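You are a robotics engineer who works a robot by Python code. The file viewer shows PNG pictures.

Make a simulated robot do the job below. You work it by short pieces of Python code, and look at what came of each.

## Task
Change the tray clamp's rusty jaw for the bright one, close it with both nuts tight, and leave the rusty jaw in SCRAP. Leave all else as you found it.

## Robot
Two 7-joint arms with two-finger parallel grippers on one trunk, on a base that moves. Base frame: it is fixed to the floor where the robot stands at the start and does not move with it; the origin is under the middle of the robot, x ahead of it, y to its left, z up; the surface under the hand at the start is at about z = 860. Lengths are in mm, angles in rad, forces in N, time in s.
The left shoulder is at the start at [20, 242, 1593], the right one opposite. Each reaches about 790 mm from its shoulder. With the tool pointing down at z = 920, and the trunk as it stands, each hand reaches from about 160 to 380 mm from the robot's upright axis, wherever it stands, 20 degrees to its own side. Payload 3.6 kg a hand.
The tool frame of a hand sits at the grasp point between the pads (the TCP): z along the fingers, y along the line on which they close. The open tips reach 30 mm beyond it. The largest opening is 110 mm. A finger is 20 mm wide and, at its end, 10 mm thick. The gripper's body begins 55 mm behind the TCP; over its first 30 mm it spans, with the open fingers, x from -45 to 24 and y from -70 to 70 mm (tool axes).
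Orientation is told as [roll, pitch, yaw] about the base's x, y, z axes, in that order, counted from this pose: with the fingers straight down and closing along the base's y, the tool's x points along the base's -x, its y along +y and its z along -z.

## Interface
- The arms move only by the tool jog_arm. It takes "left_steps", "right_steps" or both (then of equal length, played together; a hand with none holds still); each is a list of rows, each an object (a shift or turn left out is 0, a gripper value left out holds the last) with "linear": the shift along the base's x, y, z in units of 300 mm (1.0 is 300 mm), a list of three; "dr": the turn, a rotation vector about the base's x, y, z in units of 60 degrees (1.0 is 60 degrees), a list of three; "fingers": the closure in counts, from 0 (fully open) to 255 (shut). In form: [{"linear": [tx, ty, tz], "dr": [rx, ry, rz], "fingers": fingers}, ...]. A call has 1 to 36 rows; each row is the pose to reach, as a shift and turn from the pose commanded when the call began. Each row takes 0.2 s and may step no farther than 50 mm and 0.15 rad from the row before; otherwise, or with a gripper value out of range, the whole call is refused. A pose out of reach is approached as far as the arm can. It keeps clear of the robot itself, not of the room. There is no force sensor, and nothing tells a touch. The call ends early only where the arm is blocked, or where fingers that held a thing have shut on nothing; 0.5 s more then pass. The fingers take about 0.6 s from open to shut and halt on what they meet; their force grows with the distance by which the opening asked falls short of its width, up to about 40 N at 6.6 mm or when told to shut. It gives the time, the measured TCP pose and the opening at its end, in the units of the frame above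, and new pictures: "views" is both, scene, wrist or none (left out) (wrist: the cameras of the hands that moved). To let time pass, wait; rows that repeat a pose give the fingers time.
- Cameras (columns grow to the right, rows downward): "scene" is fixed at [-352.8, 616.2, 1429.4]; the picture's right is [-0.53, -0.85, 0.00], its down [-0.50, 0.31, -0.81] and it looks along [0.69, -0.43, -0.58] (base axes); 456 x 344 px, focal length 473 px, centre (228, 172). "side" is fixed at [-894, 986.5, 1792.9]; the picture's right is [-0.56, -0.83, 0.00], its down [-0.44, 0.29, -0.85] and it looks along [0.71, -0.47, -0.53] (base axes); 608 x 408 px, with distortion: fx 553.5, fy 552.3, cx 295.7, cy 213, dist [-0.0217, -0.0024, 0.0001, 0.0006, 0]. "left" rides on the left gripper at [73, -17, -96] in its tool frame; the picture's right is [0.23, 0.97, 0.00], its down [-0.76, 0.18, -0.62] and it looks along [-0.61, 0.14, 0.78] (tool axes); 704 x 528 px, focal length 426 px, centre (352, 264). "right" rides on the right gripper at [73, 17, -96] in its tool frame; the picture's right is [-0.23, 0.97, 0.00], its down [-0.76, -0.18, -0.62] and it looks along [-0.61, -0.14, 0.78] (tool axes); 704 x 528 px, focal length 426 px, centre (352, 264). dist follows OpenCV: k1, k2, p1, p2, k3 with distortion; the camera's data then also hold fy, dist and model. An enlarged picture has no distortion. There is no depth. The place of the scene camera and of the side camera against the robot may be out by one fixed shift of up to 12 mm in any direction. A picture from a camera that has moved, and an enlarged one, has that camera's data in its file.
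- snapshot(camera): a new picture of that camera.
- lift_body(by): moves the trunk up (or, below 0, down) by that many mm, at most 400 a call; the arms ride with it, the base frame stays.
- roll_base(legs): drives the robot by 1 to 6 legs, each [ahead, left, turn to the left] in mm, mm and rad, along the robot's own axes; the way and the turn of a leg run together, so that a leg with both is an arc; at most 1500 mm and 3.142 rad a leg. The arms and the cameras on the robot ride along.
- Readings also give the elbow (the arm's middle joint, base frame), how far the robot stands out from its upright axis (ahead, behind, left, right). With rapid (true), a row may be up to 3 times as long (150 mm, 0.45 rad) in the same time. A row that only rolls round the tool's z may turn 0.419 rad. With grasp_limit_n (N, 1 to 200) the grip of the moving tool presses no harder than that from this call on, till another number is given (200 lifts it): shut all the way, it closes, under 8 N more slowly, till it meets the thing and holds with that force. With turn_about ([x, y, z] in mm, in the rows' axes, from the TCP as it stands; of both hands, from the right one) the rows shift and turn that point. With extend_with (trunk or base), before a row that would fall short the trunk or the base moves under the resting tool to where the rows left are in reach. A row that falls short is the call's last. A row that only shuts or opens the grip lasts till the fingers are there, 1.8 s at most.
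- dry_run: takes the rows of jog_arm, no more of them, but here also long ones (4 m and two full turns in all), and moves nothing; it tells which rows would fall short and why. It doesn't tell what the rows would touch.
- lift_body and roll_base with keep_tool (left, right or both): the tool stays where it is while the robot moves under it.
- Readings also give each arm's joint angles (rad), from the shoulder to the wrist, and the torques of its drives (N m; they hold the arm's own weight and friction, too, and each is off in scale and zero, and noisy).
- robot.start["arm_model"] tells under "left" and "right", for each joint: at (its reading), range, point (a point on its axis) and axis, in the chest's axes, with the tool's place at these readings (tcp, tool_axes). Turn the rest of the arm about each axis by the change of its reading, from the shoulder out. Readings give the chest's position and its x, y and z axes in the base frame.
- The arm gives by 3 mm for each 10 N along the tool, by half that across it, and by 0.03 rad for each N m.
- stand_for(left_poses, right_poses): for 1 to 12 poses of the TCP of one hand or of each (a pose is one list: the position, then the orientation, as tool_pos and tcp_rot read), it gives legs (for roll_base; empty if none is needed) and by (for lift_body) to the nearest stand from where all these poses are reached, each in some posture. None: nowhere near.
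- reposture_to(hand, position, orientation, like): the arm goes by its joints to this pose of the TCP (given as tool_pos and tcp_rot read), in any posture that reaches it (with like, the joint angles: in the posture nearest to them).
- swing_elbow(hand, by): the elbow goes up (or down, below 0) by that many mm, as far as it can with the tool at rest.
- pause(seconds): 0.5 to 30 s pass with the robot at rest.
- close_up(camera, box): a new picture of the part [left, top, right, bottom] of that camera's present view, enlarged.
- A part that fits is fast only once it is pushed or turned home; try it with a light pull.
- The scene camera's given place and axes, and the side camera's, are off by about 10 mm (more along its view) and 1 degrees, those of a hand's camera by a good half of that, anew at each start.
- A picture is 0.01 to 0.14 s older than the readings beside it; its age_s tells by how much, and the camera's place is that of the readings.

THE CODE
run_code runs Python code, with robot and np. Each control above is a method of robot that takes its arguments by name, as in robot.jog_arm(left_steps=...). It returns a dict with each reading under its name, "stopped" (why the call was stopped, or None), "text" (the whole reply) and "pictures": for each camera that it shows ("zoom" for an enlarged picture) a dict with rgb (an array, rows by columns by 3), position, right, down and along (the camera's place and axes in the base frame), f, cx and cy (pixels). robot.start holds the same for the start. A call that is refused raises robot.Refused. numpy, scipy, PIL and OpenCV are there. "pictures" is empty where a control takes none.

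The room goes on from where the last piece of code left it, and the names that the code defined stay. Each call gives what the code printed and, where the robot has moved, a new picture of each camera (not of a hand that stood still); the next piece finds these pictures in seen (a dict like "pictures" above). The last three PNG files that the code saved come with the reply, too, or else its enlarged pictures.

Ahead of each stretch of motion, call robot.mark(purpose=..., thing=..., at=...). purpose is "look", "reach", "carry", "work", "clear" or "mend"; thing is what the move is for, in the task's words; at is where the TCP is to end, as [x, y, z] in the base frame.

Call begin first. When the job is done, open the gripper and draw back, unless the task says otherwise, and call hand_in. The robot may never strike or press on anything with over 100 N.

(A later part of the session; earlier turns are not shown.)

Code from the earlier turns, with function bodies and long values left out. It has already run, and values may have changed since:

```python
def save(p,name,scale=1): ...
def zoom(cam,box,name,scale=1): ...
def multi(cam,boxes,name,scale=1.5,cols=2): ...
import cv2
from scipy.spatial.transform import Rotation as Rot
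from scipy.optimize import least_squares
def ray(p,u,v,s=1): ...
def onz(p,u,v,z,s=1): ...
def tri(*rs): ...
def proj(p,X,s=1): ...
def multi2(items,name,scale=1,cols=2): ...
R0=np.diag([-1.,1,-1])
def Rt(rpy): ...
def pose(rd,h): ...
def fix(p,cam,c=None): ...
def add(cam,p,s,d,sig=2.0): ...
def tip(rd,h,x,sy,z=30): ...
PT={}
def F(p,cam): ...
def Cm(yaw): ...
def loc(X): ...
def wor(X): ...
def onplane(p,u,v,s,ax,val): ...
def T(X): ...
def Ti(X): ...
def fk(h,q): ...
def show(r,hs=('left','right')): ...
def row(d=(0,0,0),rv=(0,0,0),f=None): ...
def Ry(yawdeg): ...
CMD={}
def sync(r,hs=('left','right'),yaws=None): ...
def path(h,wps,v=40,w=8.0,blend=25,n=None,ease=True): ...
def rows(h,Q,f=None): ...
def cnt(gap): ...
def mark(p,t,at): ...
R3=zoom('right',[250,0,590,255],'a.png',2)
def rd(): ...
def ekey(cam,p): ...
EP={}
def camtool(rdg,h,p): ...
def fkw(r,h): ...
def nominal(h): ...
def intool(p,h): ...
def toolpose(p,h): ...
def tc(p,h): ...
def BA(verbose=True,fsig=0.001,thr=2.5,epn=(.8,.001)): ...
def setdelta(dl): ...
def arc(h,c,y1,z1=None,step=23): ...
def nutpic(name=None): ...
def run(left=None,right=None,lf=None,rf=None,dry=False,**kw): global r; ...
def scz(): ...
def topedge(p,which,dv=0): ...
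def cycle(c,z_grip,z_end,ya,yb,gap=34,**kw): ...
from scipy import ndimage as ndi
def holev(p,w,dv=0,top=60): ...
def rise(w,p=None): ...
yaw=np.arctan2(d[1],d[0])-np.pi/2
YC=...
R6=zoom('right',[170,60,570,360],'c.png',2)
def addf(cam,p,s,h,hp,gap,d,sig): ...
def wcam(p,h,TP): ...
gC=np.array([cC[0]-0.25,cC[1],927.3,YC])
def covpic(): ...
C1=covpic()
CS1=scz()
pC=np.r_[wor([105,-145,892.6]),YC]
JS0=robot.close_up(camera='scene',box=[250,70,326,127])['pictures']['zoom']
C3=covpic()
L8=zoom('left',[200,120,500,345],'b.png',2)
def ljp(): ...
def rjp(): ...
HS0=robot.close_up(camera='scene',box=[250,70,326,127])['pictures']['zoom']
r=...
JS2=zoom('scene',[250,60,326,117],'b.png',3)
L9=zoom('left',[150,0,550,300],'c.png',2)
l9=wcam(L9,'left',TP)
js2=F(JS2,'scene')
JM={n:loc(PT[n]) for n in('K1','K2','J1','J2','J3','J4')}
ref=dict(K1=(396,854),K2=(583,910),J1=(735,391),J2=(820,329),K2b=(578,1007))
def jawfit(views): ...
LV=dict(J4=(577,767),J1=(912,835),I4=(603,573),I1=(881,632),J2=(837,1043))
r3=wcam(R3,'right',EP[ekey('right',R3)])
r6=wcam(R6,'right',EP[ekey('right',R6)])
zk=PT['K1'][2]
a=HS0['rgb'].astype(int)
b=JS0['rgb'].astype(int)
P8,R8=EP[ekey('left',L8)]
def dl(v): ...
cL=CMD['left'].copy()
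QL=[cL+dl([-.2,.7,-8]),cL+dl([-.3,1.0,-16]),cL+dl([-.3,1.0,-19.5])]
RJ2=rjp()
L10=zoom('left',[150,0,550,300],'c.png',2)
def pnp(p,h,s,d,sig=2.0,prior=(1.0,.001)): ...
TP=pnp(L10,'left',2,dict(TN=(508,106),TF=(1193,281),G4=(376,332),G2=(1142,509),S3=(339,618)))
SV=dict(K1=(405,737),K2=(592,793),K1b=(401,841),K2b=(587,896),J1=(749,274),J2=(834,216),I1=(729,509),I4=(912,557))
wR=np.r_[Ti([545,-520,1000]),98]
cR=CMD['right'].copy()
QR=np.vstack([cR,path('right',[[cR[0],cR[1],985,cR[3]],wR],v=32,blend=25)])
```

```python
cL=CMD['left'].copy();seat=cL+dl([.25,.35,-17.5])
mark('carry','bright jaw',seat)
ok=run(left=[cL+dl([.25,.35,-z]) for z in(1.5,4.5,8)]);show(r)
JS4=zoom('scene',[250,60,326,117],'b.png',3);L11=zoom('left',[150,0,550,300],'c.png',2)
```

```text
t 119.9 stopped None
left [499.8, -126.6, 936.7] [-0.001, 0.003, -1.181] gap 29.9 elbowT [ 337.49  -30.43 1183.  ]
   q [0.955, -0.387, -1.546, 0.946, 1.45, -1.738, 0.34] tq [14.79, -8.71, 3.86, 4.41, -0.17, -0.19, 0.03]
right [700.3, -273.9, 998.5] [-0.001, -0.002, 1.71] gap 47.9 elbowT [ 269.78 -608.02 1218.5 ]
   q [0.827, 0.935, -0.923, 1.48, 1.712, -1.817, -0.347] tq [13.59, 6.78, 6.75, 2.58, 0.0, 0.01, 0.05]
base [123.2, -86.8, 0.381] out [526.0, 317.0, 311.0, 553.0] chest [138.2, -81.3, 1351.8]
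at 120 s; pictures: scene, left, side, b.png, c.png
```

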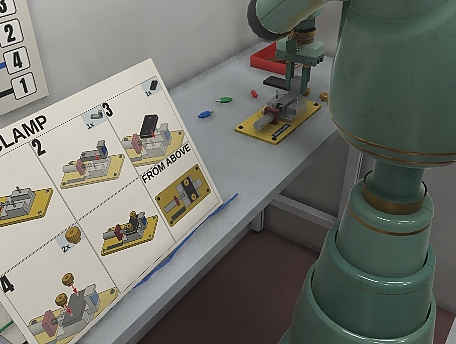

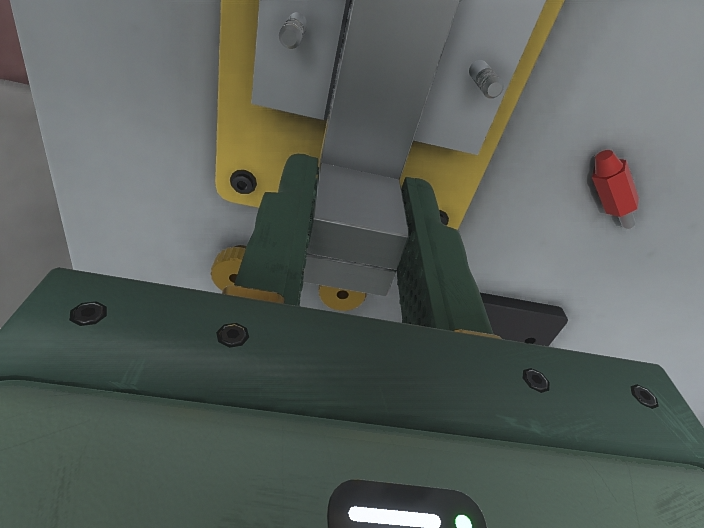

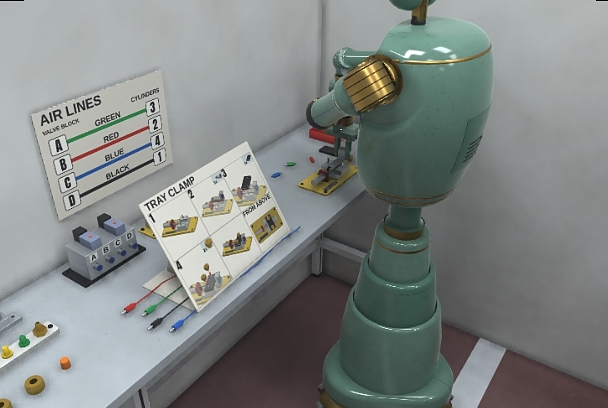

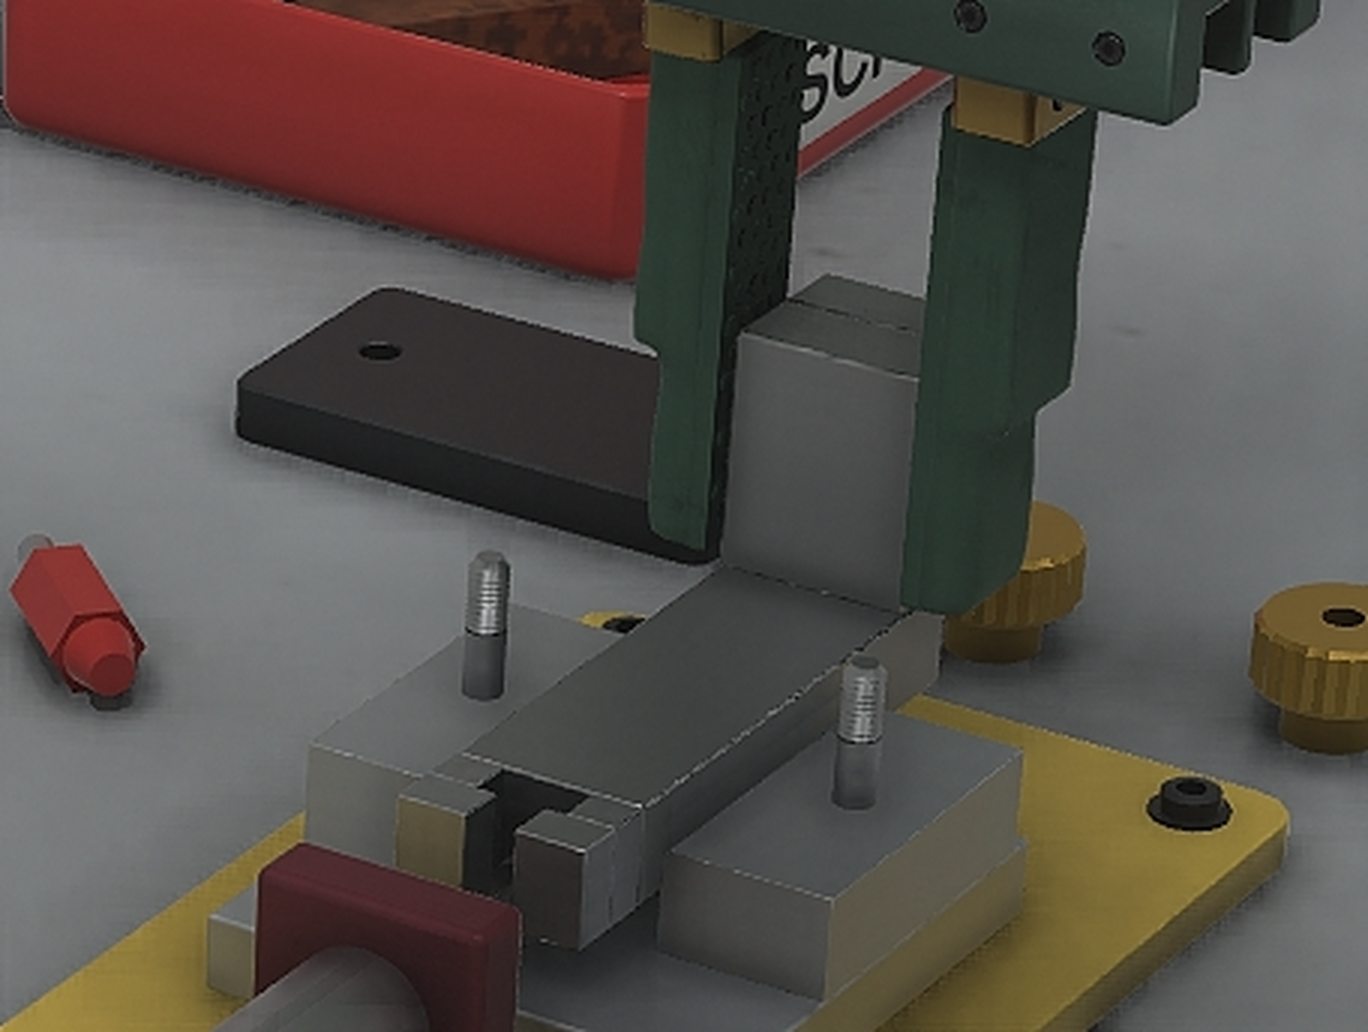

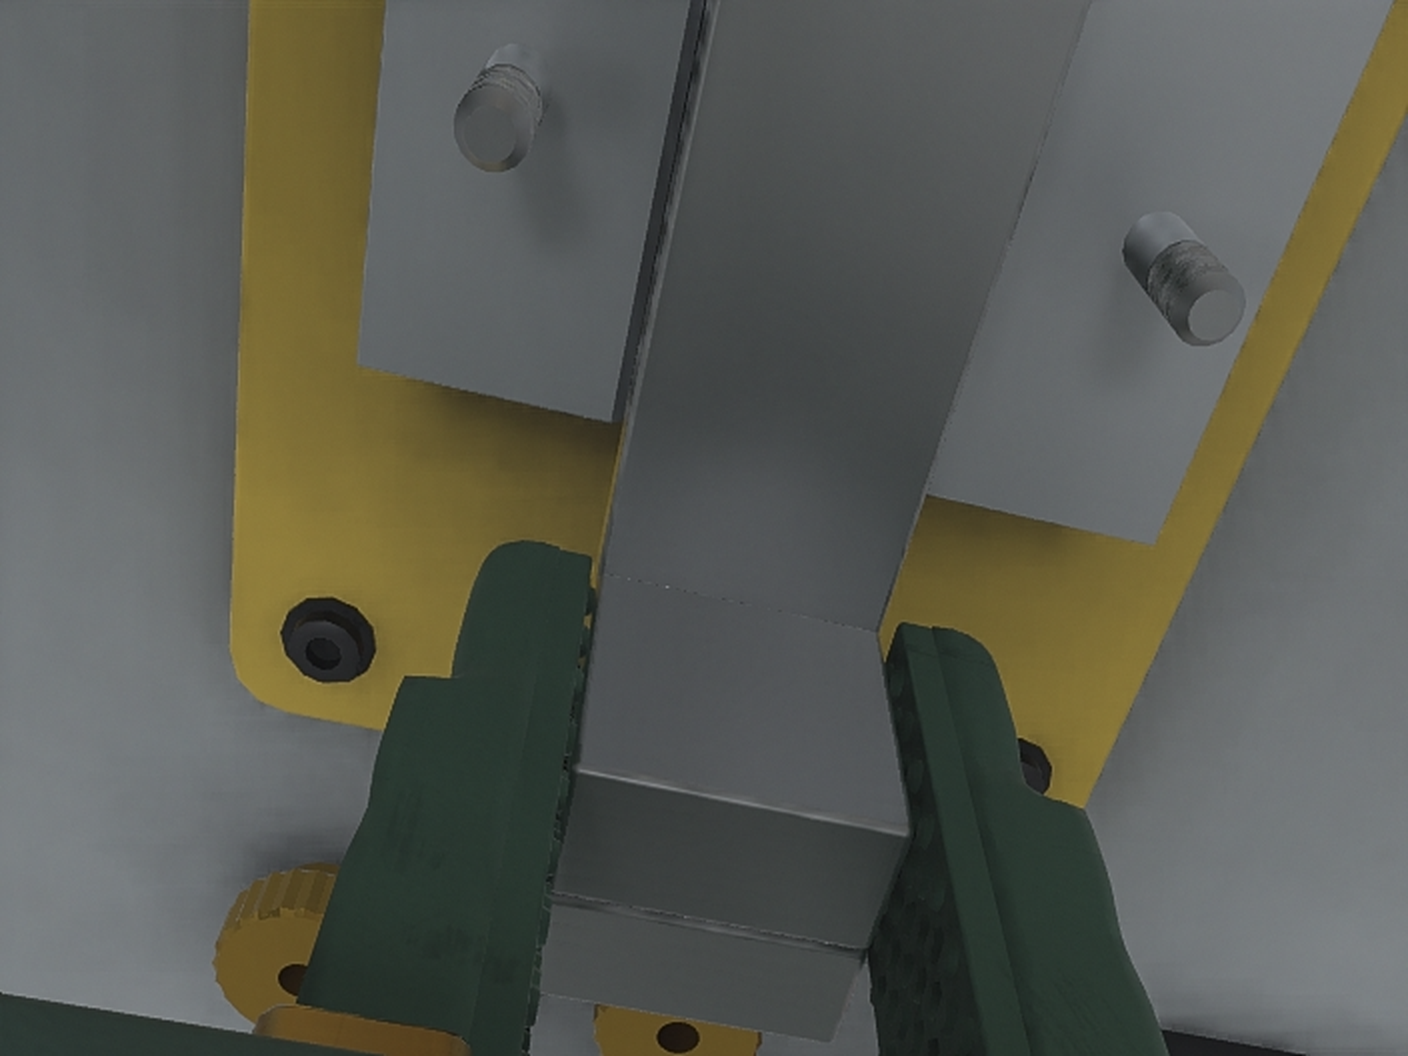

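```python
cL=CMD['left'].copy()
mark('work','bright jaw',cL+[0,0,-9.7,0])
ok=run(left=[cL+dl([-.1,0,-z]) for z in(4,8,9.7)]);show(r,['left'])
JS5=zoom('scene',[250,60,326,117],'b.png',3);L12=zoom('left',[150,0,550,300],'c.png',1)
```

```text
t 120.8 stopped None
left [499.4, -127.1, 927.5] [-0.001, 0.002, -1.181] gap 29.9 elbowT [ 336.88  -37.2  1185.7 ]
   q [0.969, -0.393, -1.599, 0.92, 1.468, -1.679, 0.321] tq [14.44, -7.75, 3.26, 3.7, 0.0, -0.39, 0.08]
base [123.2, -86.8, 0.381] out [526.0, 317.0, 311.0, 553.0] chest [138.2, -81.5, 1352.2]
at 121 s; pictures: scene, left, side, b.png, c.png
```

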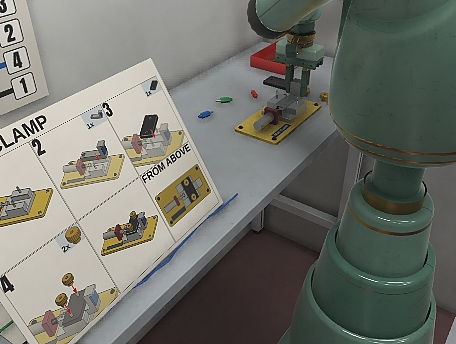

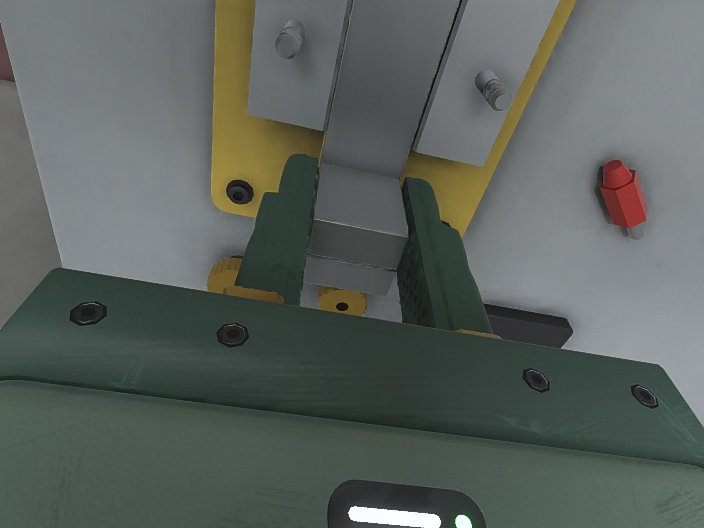

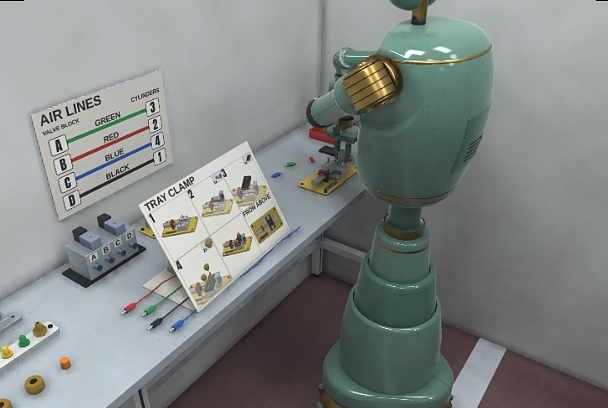

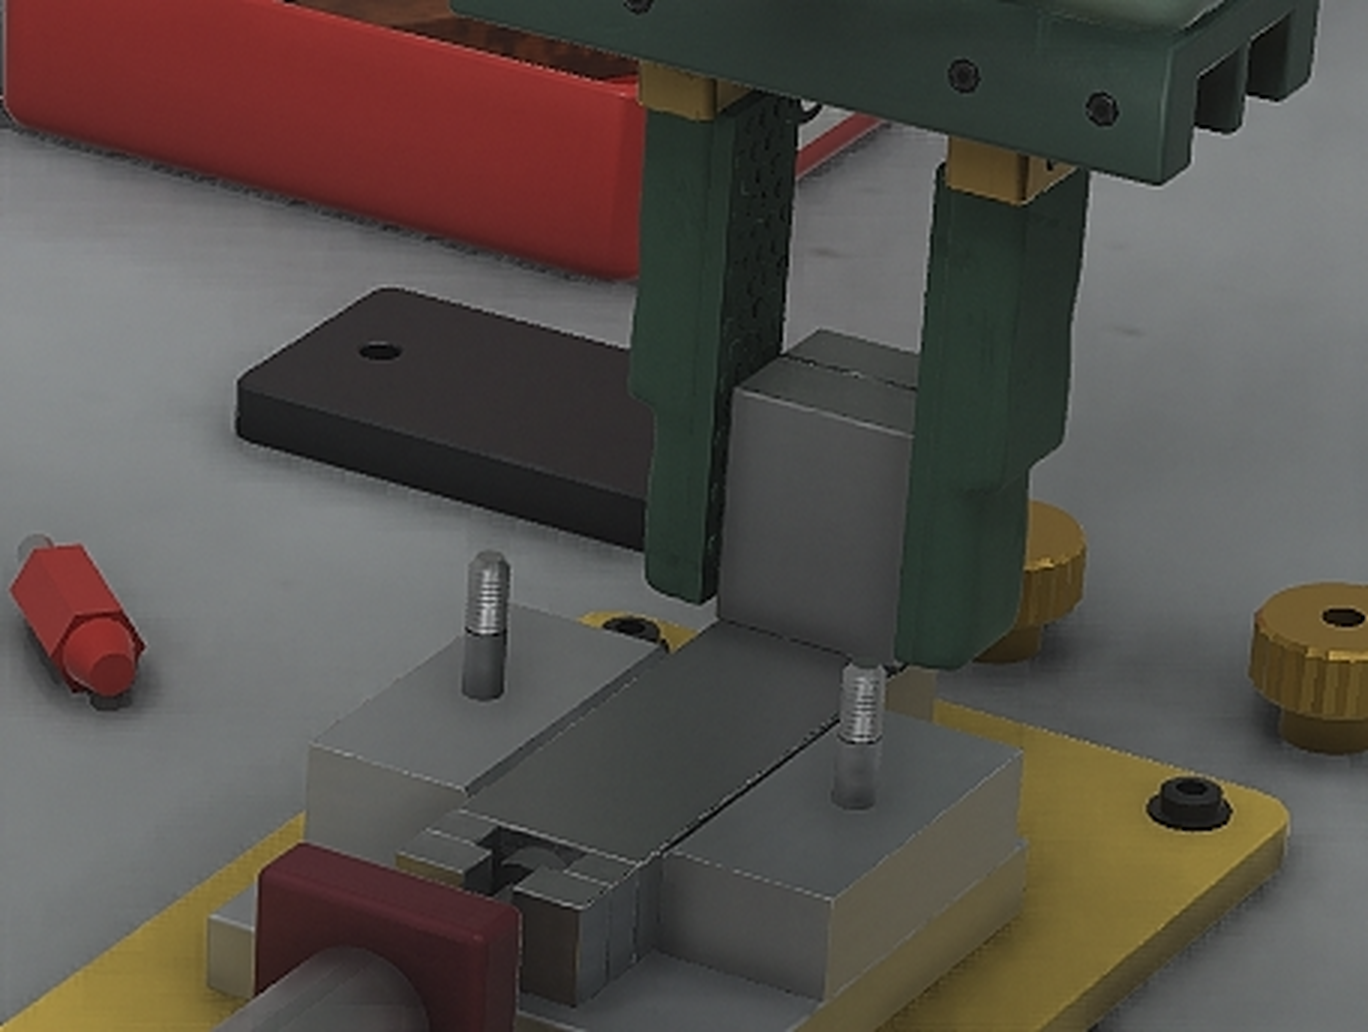

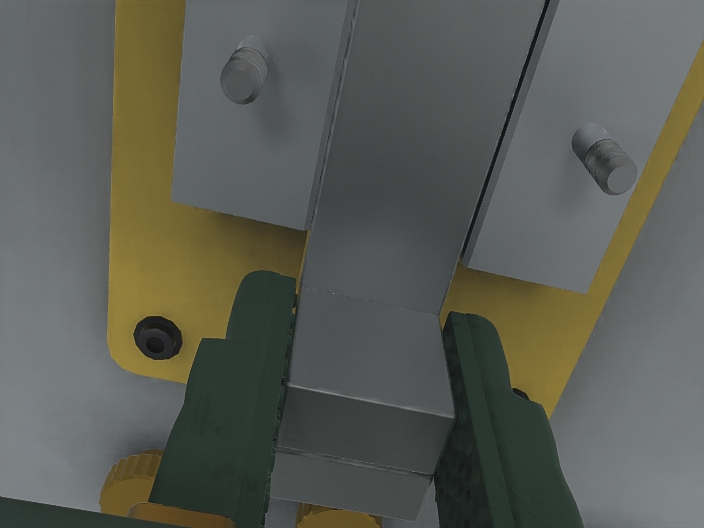

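```python
def elbowmax(Q):
    A=np.array(r['chest axes']).T;sh=T(np.array(r['chest position'])+A@[19.5,-241.5,0]);o=[]
    for q in Q:
        w=T(q[:3])+[0,0,190];d=np.linalg.norm(w-sh);u=(w-sh)/d;rad=np.sqrt(max(301.5**2-(d/2)**2,0));o.append(round((sh+0.52*(w-sh))[1]-rad*np.sqrt(1-u[1]**2)-72))
    return o
cL=CMD['left'].copy()
wL=np.r_[Ti([490,-65,985]),-45]
QL=np.vstack([cL,path('left',[[cL[0],cL[1],990,cL[3]],wL],v=40,blend=22)])
hC=pC+[0,0,14,0]
QR=path('right',[[*Ti([575,-475,985]),104],[pC[0]+5,pC[1]+2,950,YC],hC],v=30,blend=30,n=len(QL)-4)
QR=np.vstack([[CMD['right']]*(len(QL)-len(QR)),QR])
print(elbowmax(QR),np.linalg.norm((QL-QR)[:,:2],axis=1))
if run(QL,QR,dry=True):
    mark('clear','bright jaw',wL);ok=run(QL[:1],QR[:1],lf=cnt(55),rf=cnt(100))
    mark('reach','cover of the tray clamp',pC);ok=run(QL[1:],QR[1:],lf=[cnt(55)]*3+[0]*(len(QL)-4));show(r)
C4=covpic();save(C4,'a.png',2);JS6=zoom('scene',[250,60,326,117],'b.png',2)
```

```text
[-691, -691, -683, -668, -659, -658, -655, -651, -645, -642] [250.28 250.28 250.27 263.08 268.14 272.71 280.61 295.95 326.92 340.81]
dry: every row is in reach
t 123.8 stopped None
left [477.2, 126.3, 984.2] [-0.002, 0.002, -0.786] gap 109.6 elbowT [ 385.97  202.17 1212.7 ]
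   q [1.119, 0.389, -1.506, 1.662, 1.669, -1.796, 0.67] tq [16.65, -0.9, 4.25, 2.23, -0.2, -0.18, 0.07]
right [633.0, -176.9, 904.8] [-0.002, 0.0, 1.964] gap 100.2 elbowT [ 281.37 -556.04 1160.8 ]
   q [0.709, 0.709, -1.038, 1.494, 1.44, -1.674, -0.419] tq [13.11, 4.52, 6.05, 3.52, -0.02, 0.05, 0.04]
base [123.2, -86.8, 0.381] out [505.0, 317.0, 393.0, 504.0] chest [138.0, -81.5, 1352.2]
at 124 s; pictures: scene, right, left, side, a.png, b.png
```

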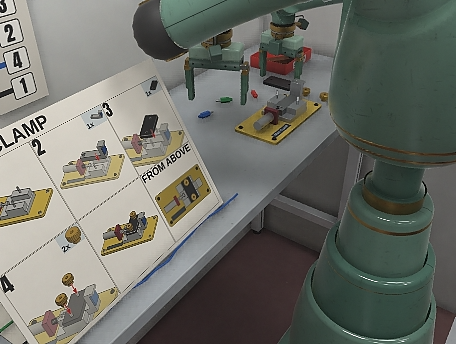

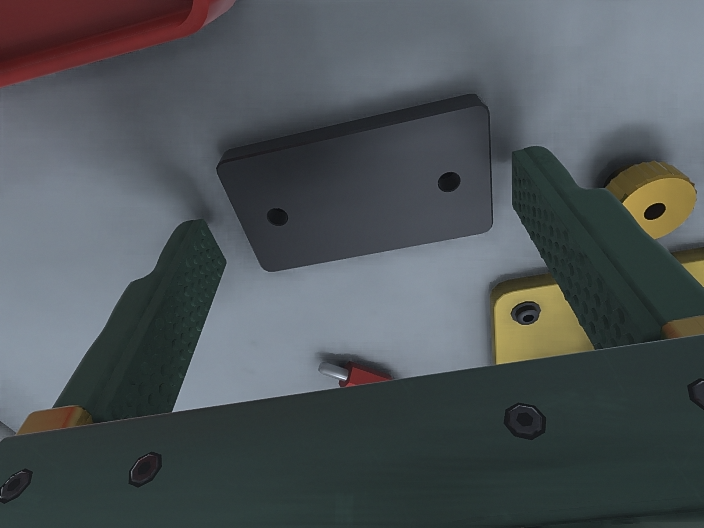

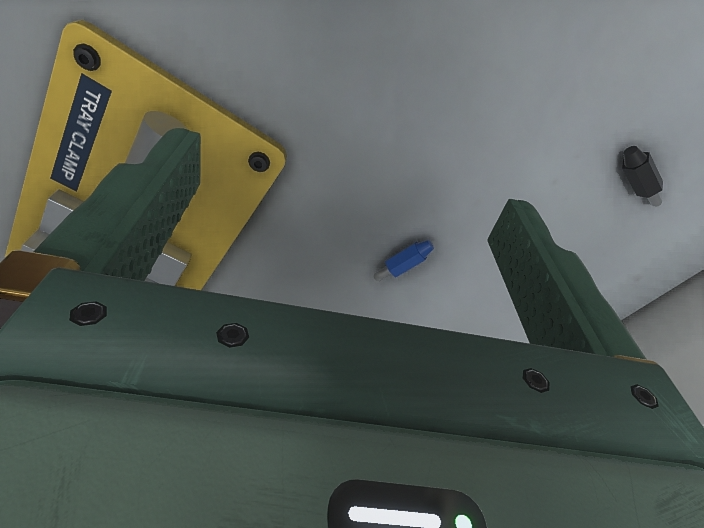

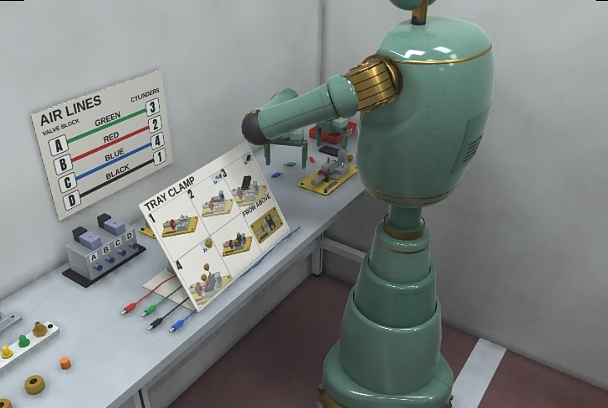

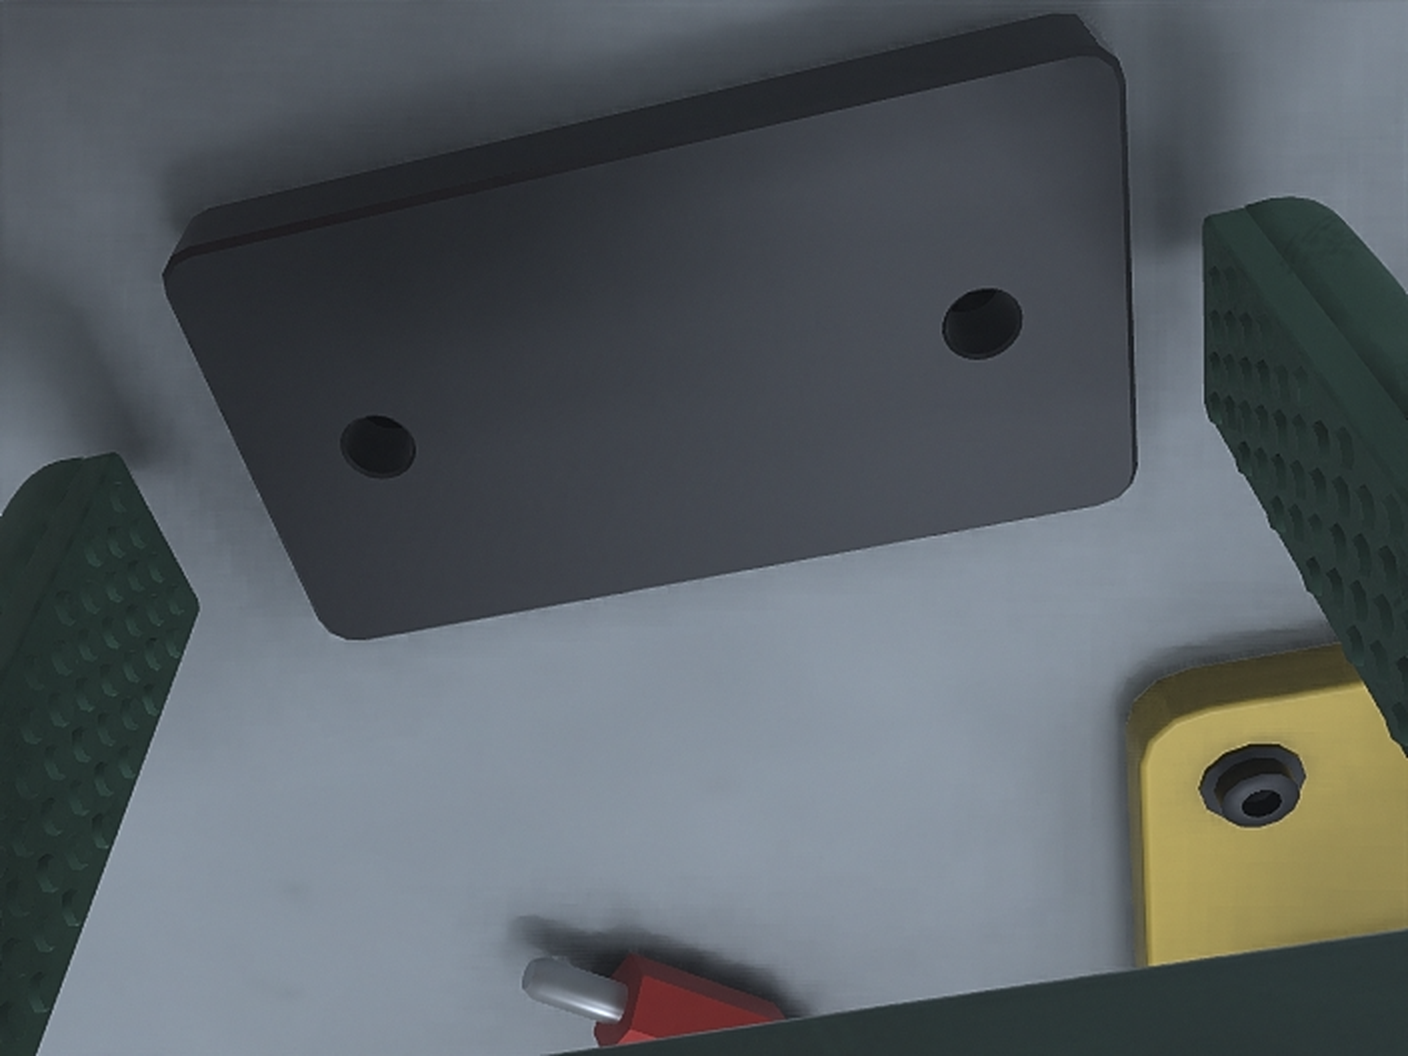

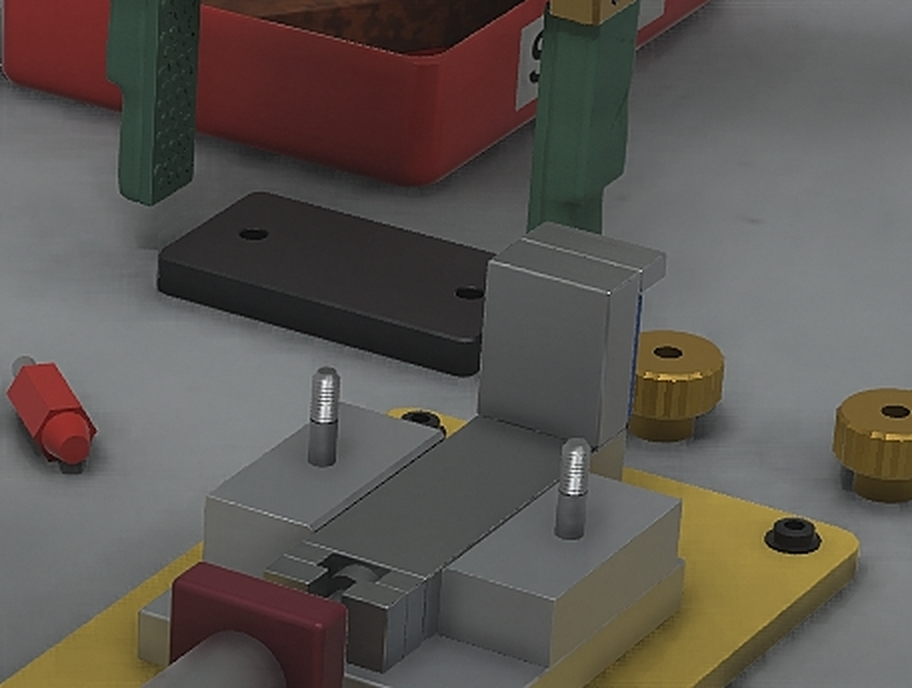

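```python
def blob(p,u,v,R=32,ch=None):
    im=p['rgb'].astype(float);im=im.mean(2) if ch is None else im[...,ch]
    u0,v0=int(u)-R,int(v)-R;s=ndi.gaussian_filter(im[v0:v0+2*R,u0:u0+2*R],0.7)
    bg=np.median(np.r_[s[0],s[-1],s[:,0],s[:,-1]]);m=ndi.binary_fill_holes(s<0.78*bg);l,_=ndi.label(m);m=l==l[R,R]
    c=max(cv2.findContours(m.astype(np.uint8),cv2.RETR_EXTERNAL,cv2.CHAIN_APPROX_NONE)[0],key=len);(x,y),ab,_=cv2.fitEllipse(c)
    return x+u0+.5,y+v0+.5,ab
def covtool(p,g):
    cam=tc(p,'right');H=[blob(p,*uv)[:2] for uv in g]
    f=lambda z:[onz(cam,*h,z) for h in H]
    z=least_squares(lambda z:np.linalg.norm(np.subtract(*f(z[0])))-60.2,[25.]).x[0];a,b=f(z)
    return np.r_[(a+b)/2,np.degrees(np.arctan2((b-a)[0],(b-a)[1]))]
ct1=covtool(C1,[(173,268),(494,205)]);ct4=covtool(C4,[(189,223),(491,162)]);print(ct1,covtool(C3,[(174,266),(496,203)]),ct4)
dw=Ry(YC)@(ct4-ct1)[:3];print(dw)
g2=CMD['right']+np.r_[dw,0]+[0,0,0.4,0]
assert np.abs(dw[:2]).max()<3 and -15<dw[2]<-11
mark('reach','cover of the tray clamp',g2)
ok=run(right=[g2+[0,0,5,0],g2,g2],rf=[cnt(100),cnt(100),255]);C5=covpic();print(r['right_finger_gap'],covtool(C5,[(173,268),(494,205)]))
if ok and 85<r['right_finger_gap']<89:
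    mark('carry','cover of the tray clamp',gC)
    r=robot.lift_body(by=120);show(r)
    C6=covpic();print(covtool(C6,[(173,268),(494,205)]),toolpose(C6,'right')[0],g2)
```

```text
[-0.46 -0.01 22.5  -0.53] [-0.14  0.25 22.89 -0.32] [ 1.09  1.84 35.46 -0.37]
[ -1.13  -2.14 -12.96]
87.6 [-0.29 -0.06 23.72 -0.32]
t 127.7 stopped None
left [477.5, 126.0, 1102.4] [-0.002, 0.003, -0.787] gap 109.6 elbowT [ 382.86  196.96 1350.9 ]
   q [1.168, 0.372, -1.602, 1.607, 1.693, -1.691, 0.618] tq [17.59, 0.26, 4.95, 2.3, -0.11, -0.14, 0.06]
right [632.7, -179.2, 1012.2] [-0.002, 0.0, 1.964] gap 87.6 elbowT [ 275.26 -549.85 1282.7 ]
   q [0.695, 0.679, -1.065, 1.41, 1.422, -1.618, -0.475] tq [14.55, 4.61, 6.43, 3.69, 0.05, -0.08, 0.05]
base [123.2, -86.8, 0.381] out [497.0, 317.0, 389.0, 495.0] chest [127.8, -86.0, 1471.8]
[-0.34 -0.06 23.49 -0.39] [ 632.32 -178.16 1013.5 ] [ 633.39 -179.12  894.04  112.3 ]
at 128 s; pictures: scene, right, left, side, 197_zoom.png, 199_zoom.png
```

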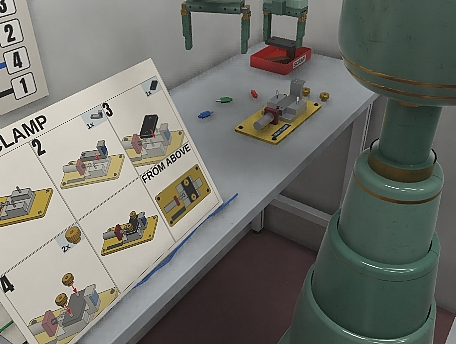

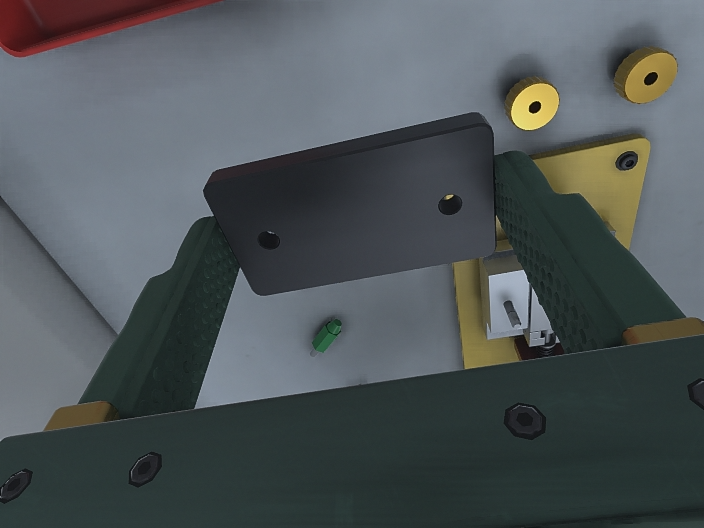

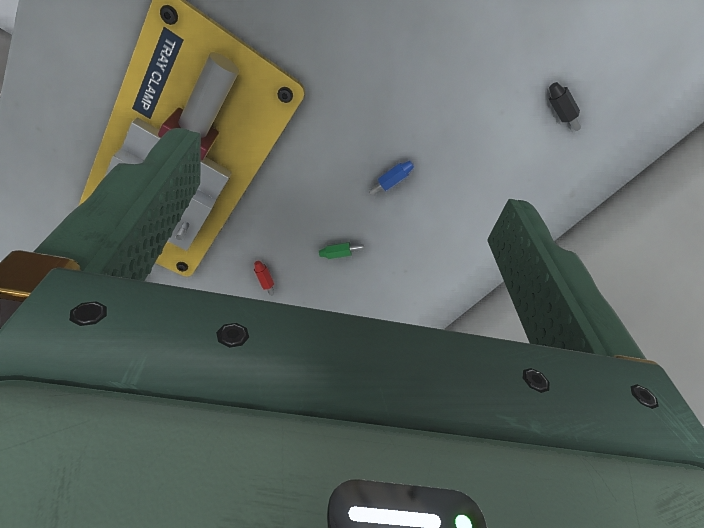

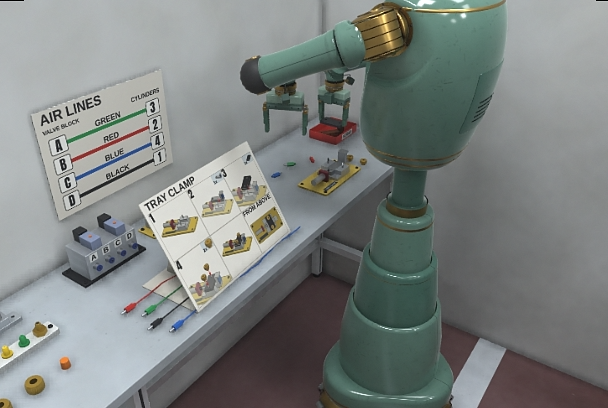

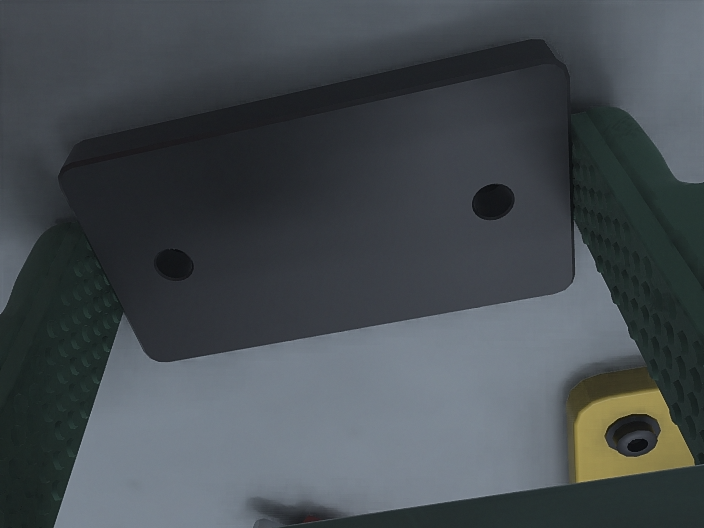

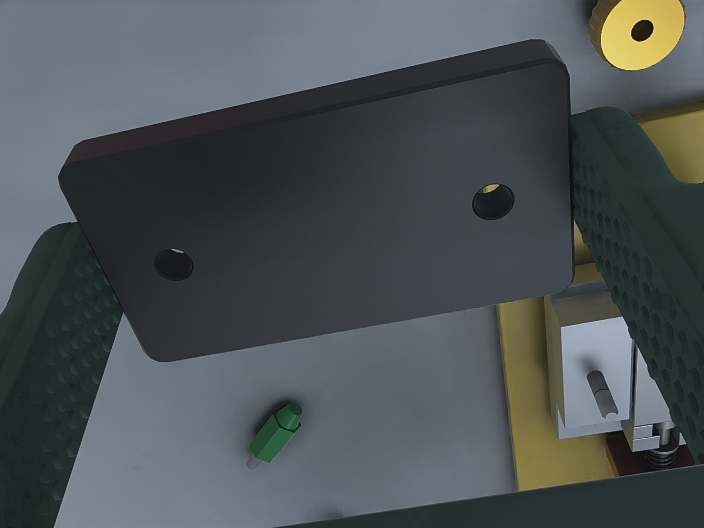

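```python
NUTV=robot.close_up(camera='right',box=[480,30,704,198])['pictures']['zoom']
CMD['right'][:3]=[632.7,-178.7,1013.1];CMD['left'][:3]=r['left_tool_pos']
h2=gC+[0,0,27,0]
QR=path('right',[[gC[0],gC[1],988,YC],h2],v=35,blend=22)
if run(right=QR,dry=True):
    mark('carry','cover of the tray clamp',gC);ok=run(right=QR);show(r,['right'])
C7=covpic();CS7=scz()
save(C7,'a.png',2);save({'rgb':np.hstack([CS1['rgb'],CS7['rgb']])},'b.png',1.7)
```

```text
dry: every row is in reach
t 129.5 stopped None
right [481.2, -83.2, 955.2] [-0.002, 0.0, 1.964] gap 87.6 elbowT [ 256.48 -491.79 1225.8 ]
   q [0.538, 0.471, -1.241, 1.578, 1.154, -1.634, -0.049] tq [10.71, 0.78, 4.87, 4.96, -0.1, 0.12, 0.04]
base [123.2, -86.8, 0.381] out [477.0, 317.0, 388.0, 432.0] chest [127.5, -86.3, 1471.9]
at 130 s; pictures: scene, right, side, a.png, b.png
```

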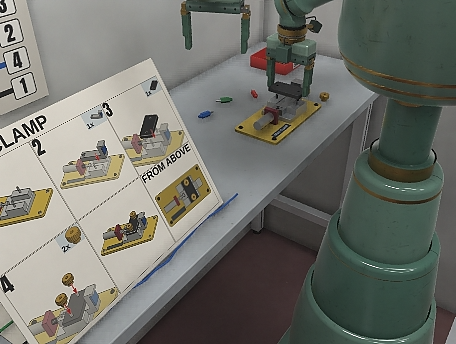

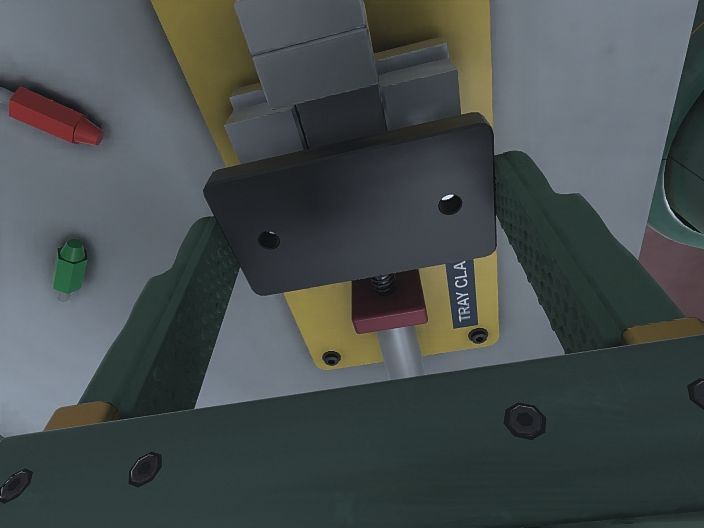

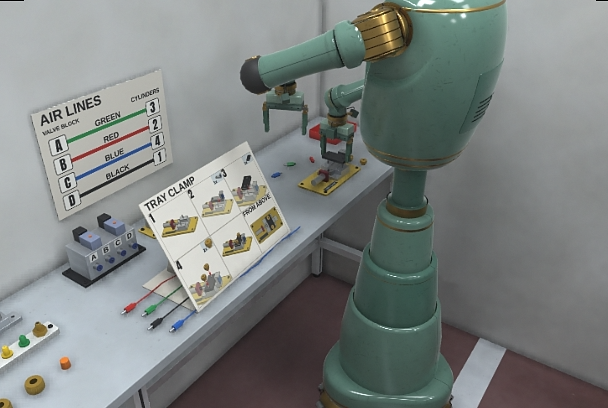

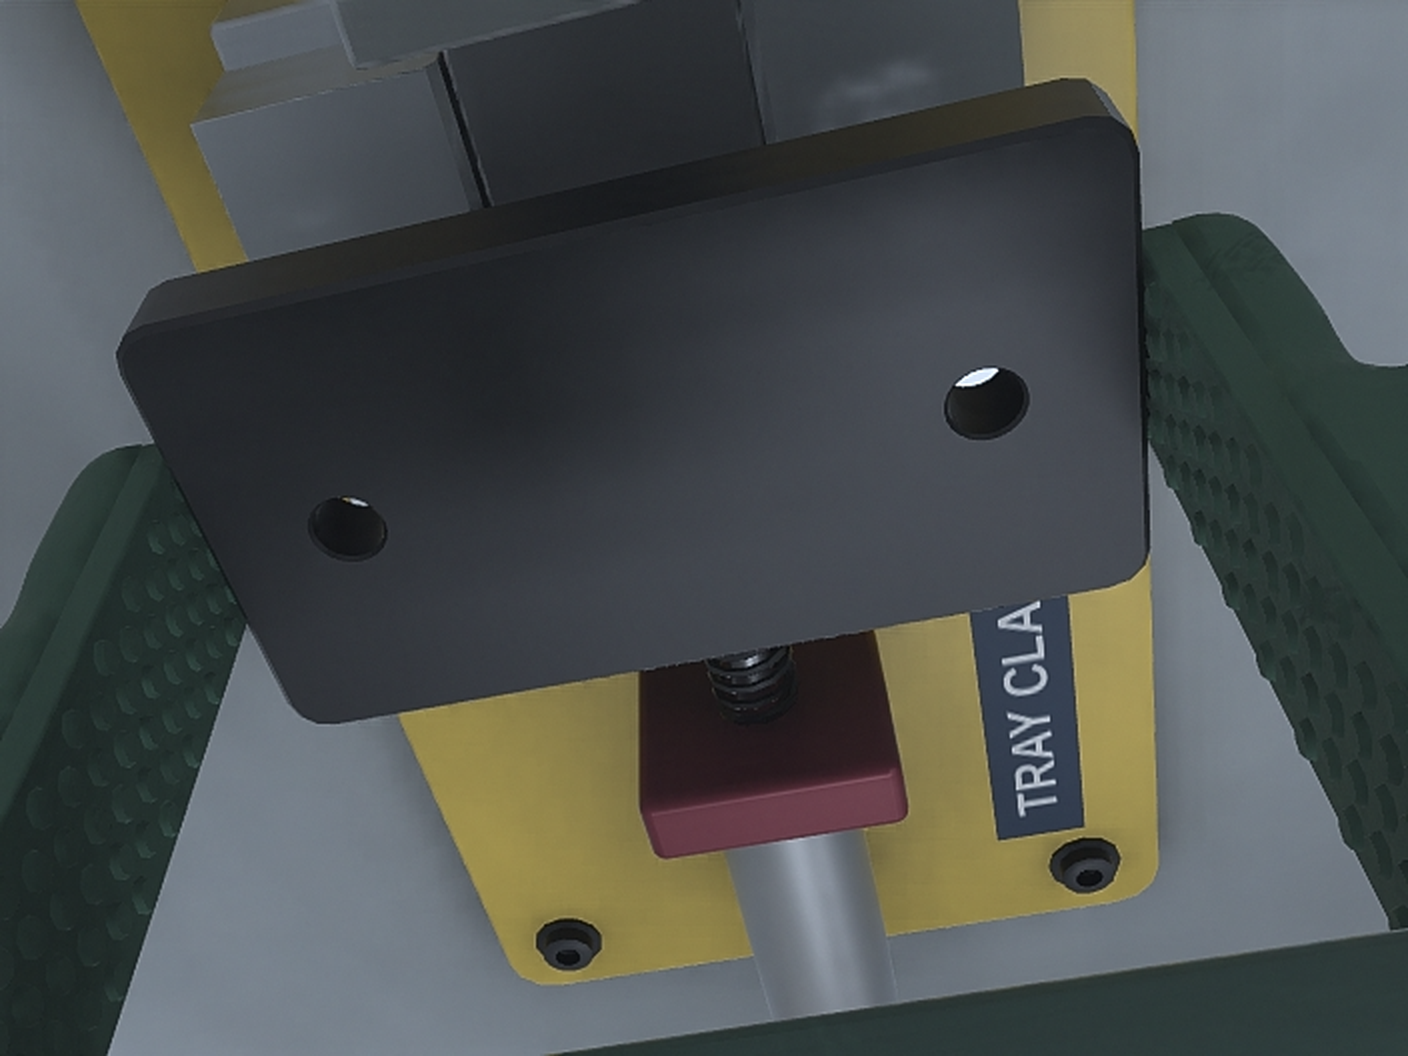

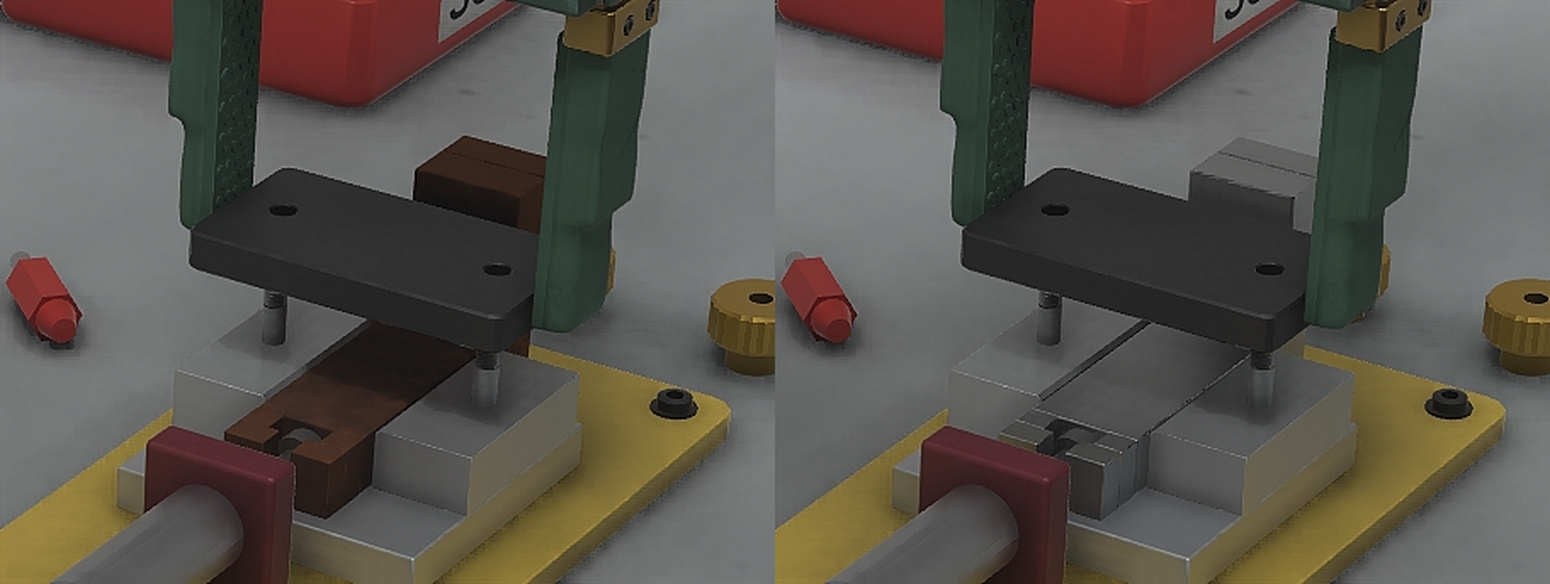

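```python
TP=pnp(C7,'right',2,dict(S1=(1089,877),S2=(568,957),LC=(998,840),LD=(1085,826),G2=(190,125),B4=(209,30)))
cc=loc(TP[0]+TP[1]@covtool(C7,[(173,268),(494,205)])[:3]);print('cover centre',cc)
e=np.array([0,0.14])-cc[:2];assert np.abs(e).max()<1.5
c=CMD['right'].copy()
ok=run(right=[c+dl([*e,-z]) for z in(2.5,6,10,14)]);show(r,['right'])
C8=covpic();CS8=scz();save(C8,'a.png',1.5);save(CS8,'b.png',2)
```

```text
pnp [ -0.5    0.84 955.38] [ -0.03   0.02 112.53] rms px 1.0027530529925965
cover centre [ -0.5    1.11 931.95]
t 131.2 stopped None
right [482.8, -82.5, 940.5] [0.0, -0.002, 1.964] gap 87.6 elbowT [ 252.87 -482.42 1225.7 ]
   q [0.529, 0.456, -1.244, 1.518, 1.126, -1.58, -0.096] tq [12.81, 0.98, 5.87, 4.36, -0.42, 0.0, -0.01]
base [123.2, -86.8, 0.381] out [476.0, 317.0, 389.0, 428.0] chest [127.2, -85.9, 1472.8]
at 131 s; pictures: scene, right, side, a.png, b.png
```

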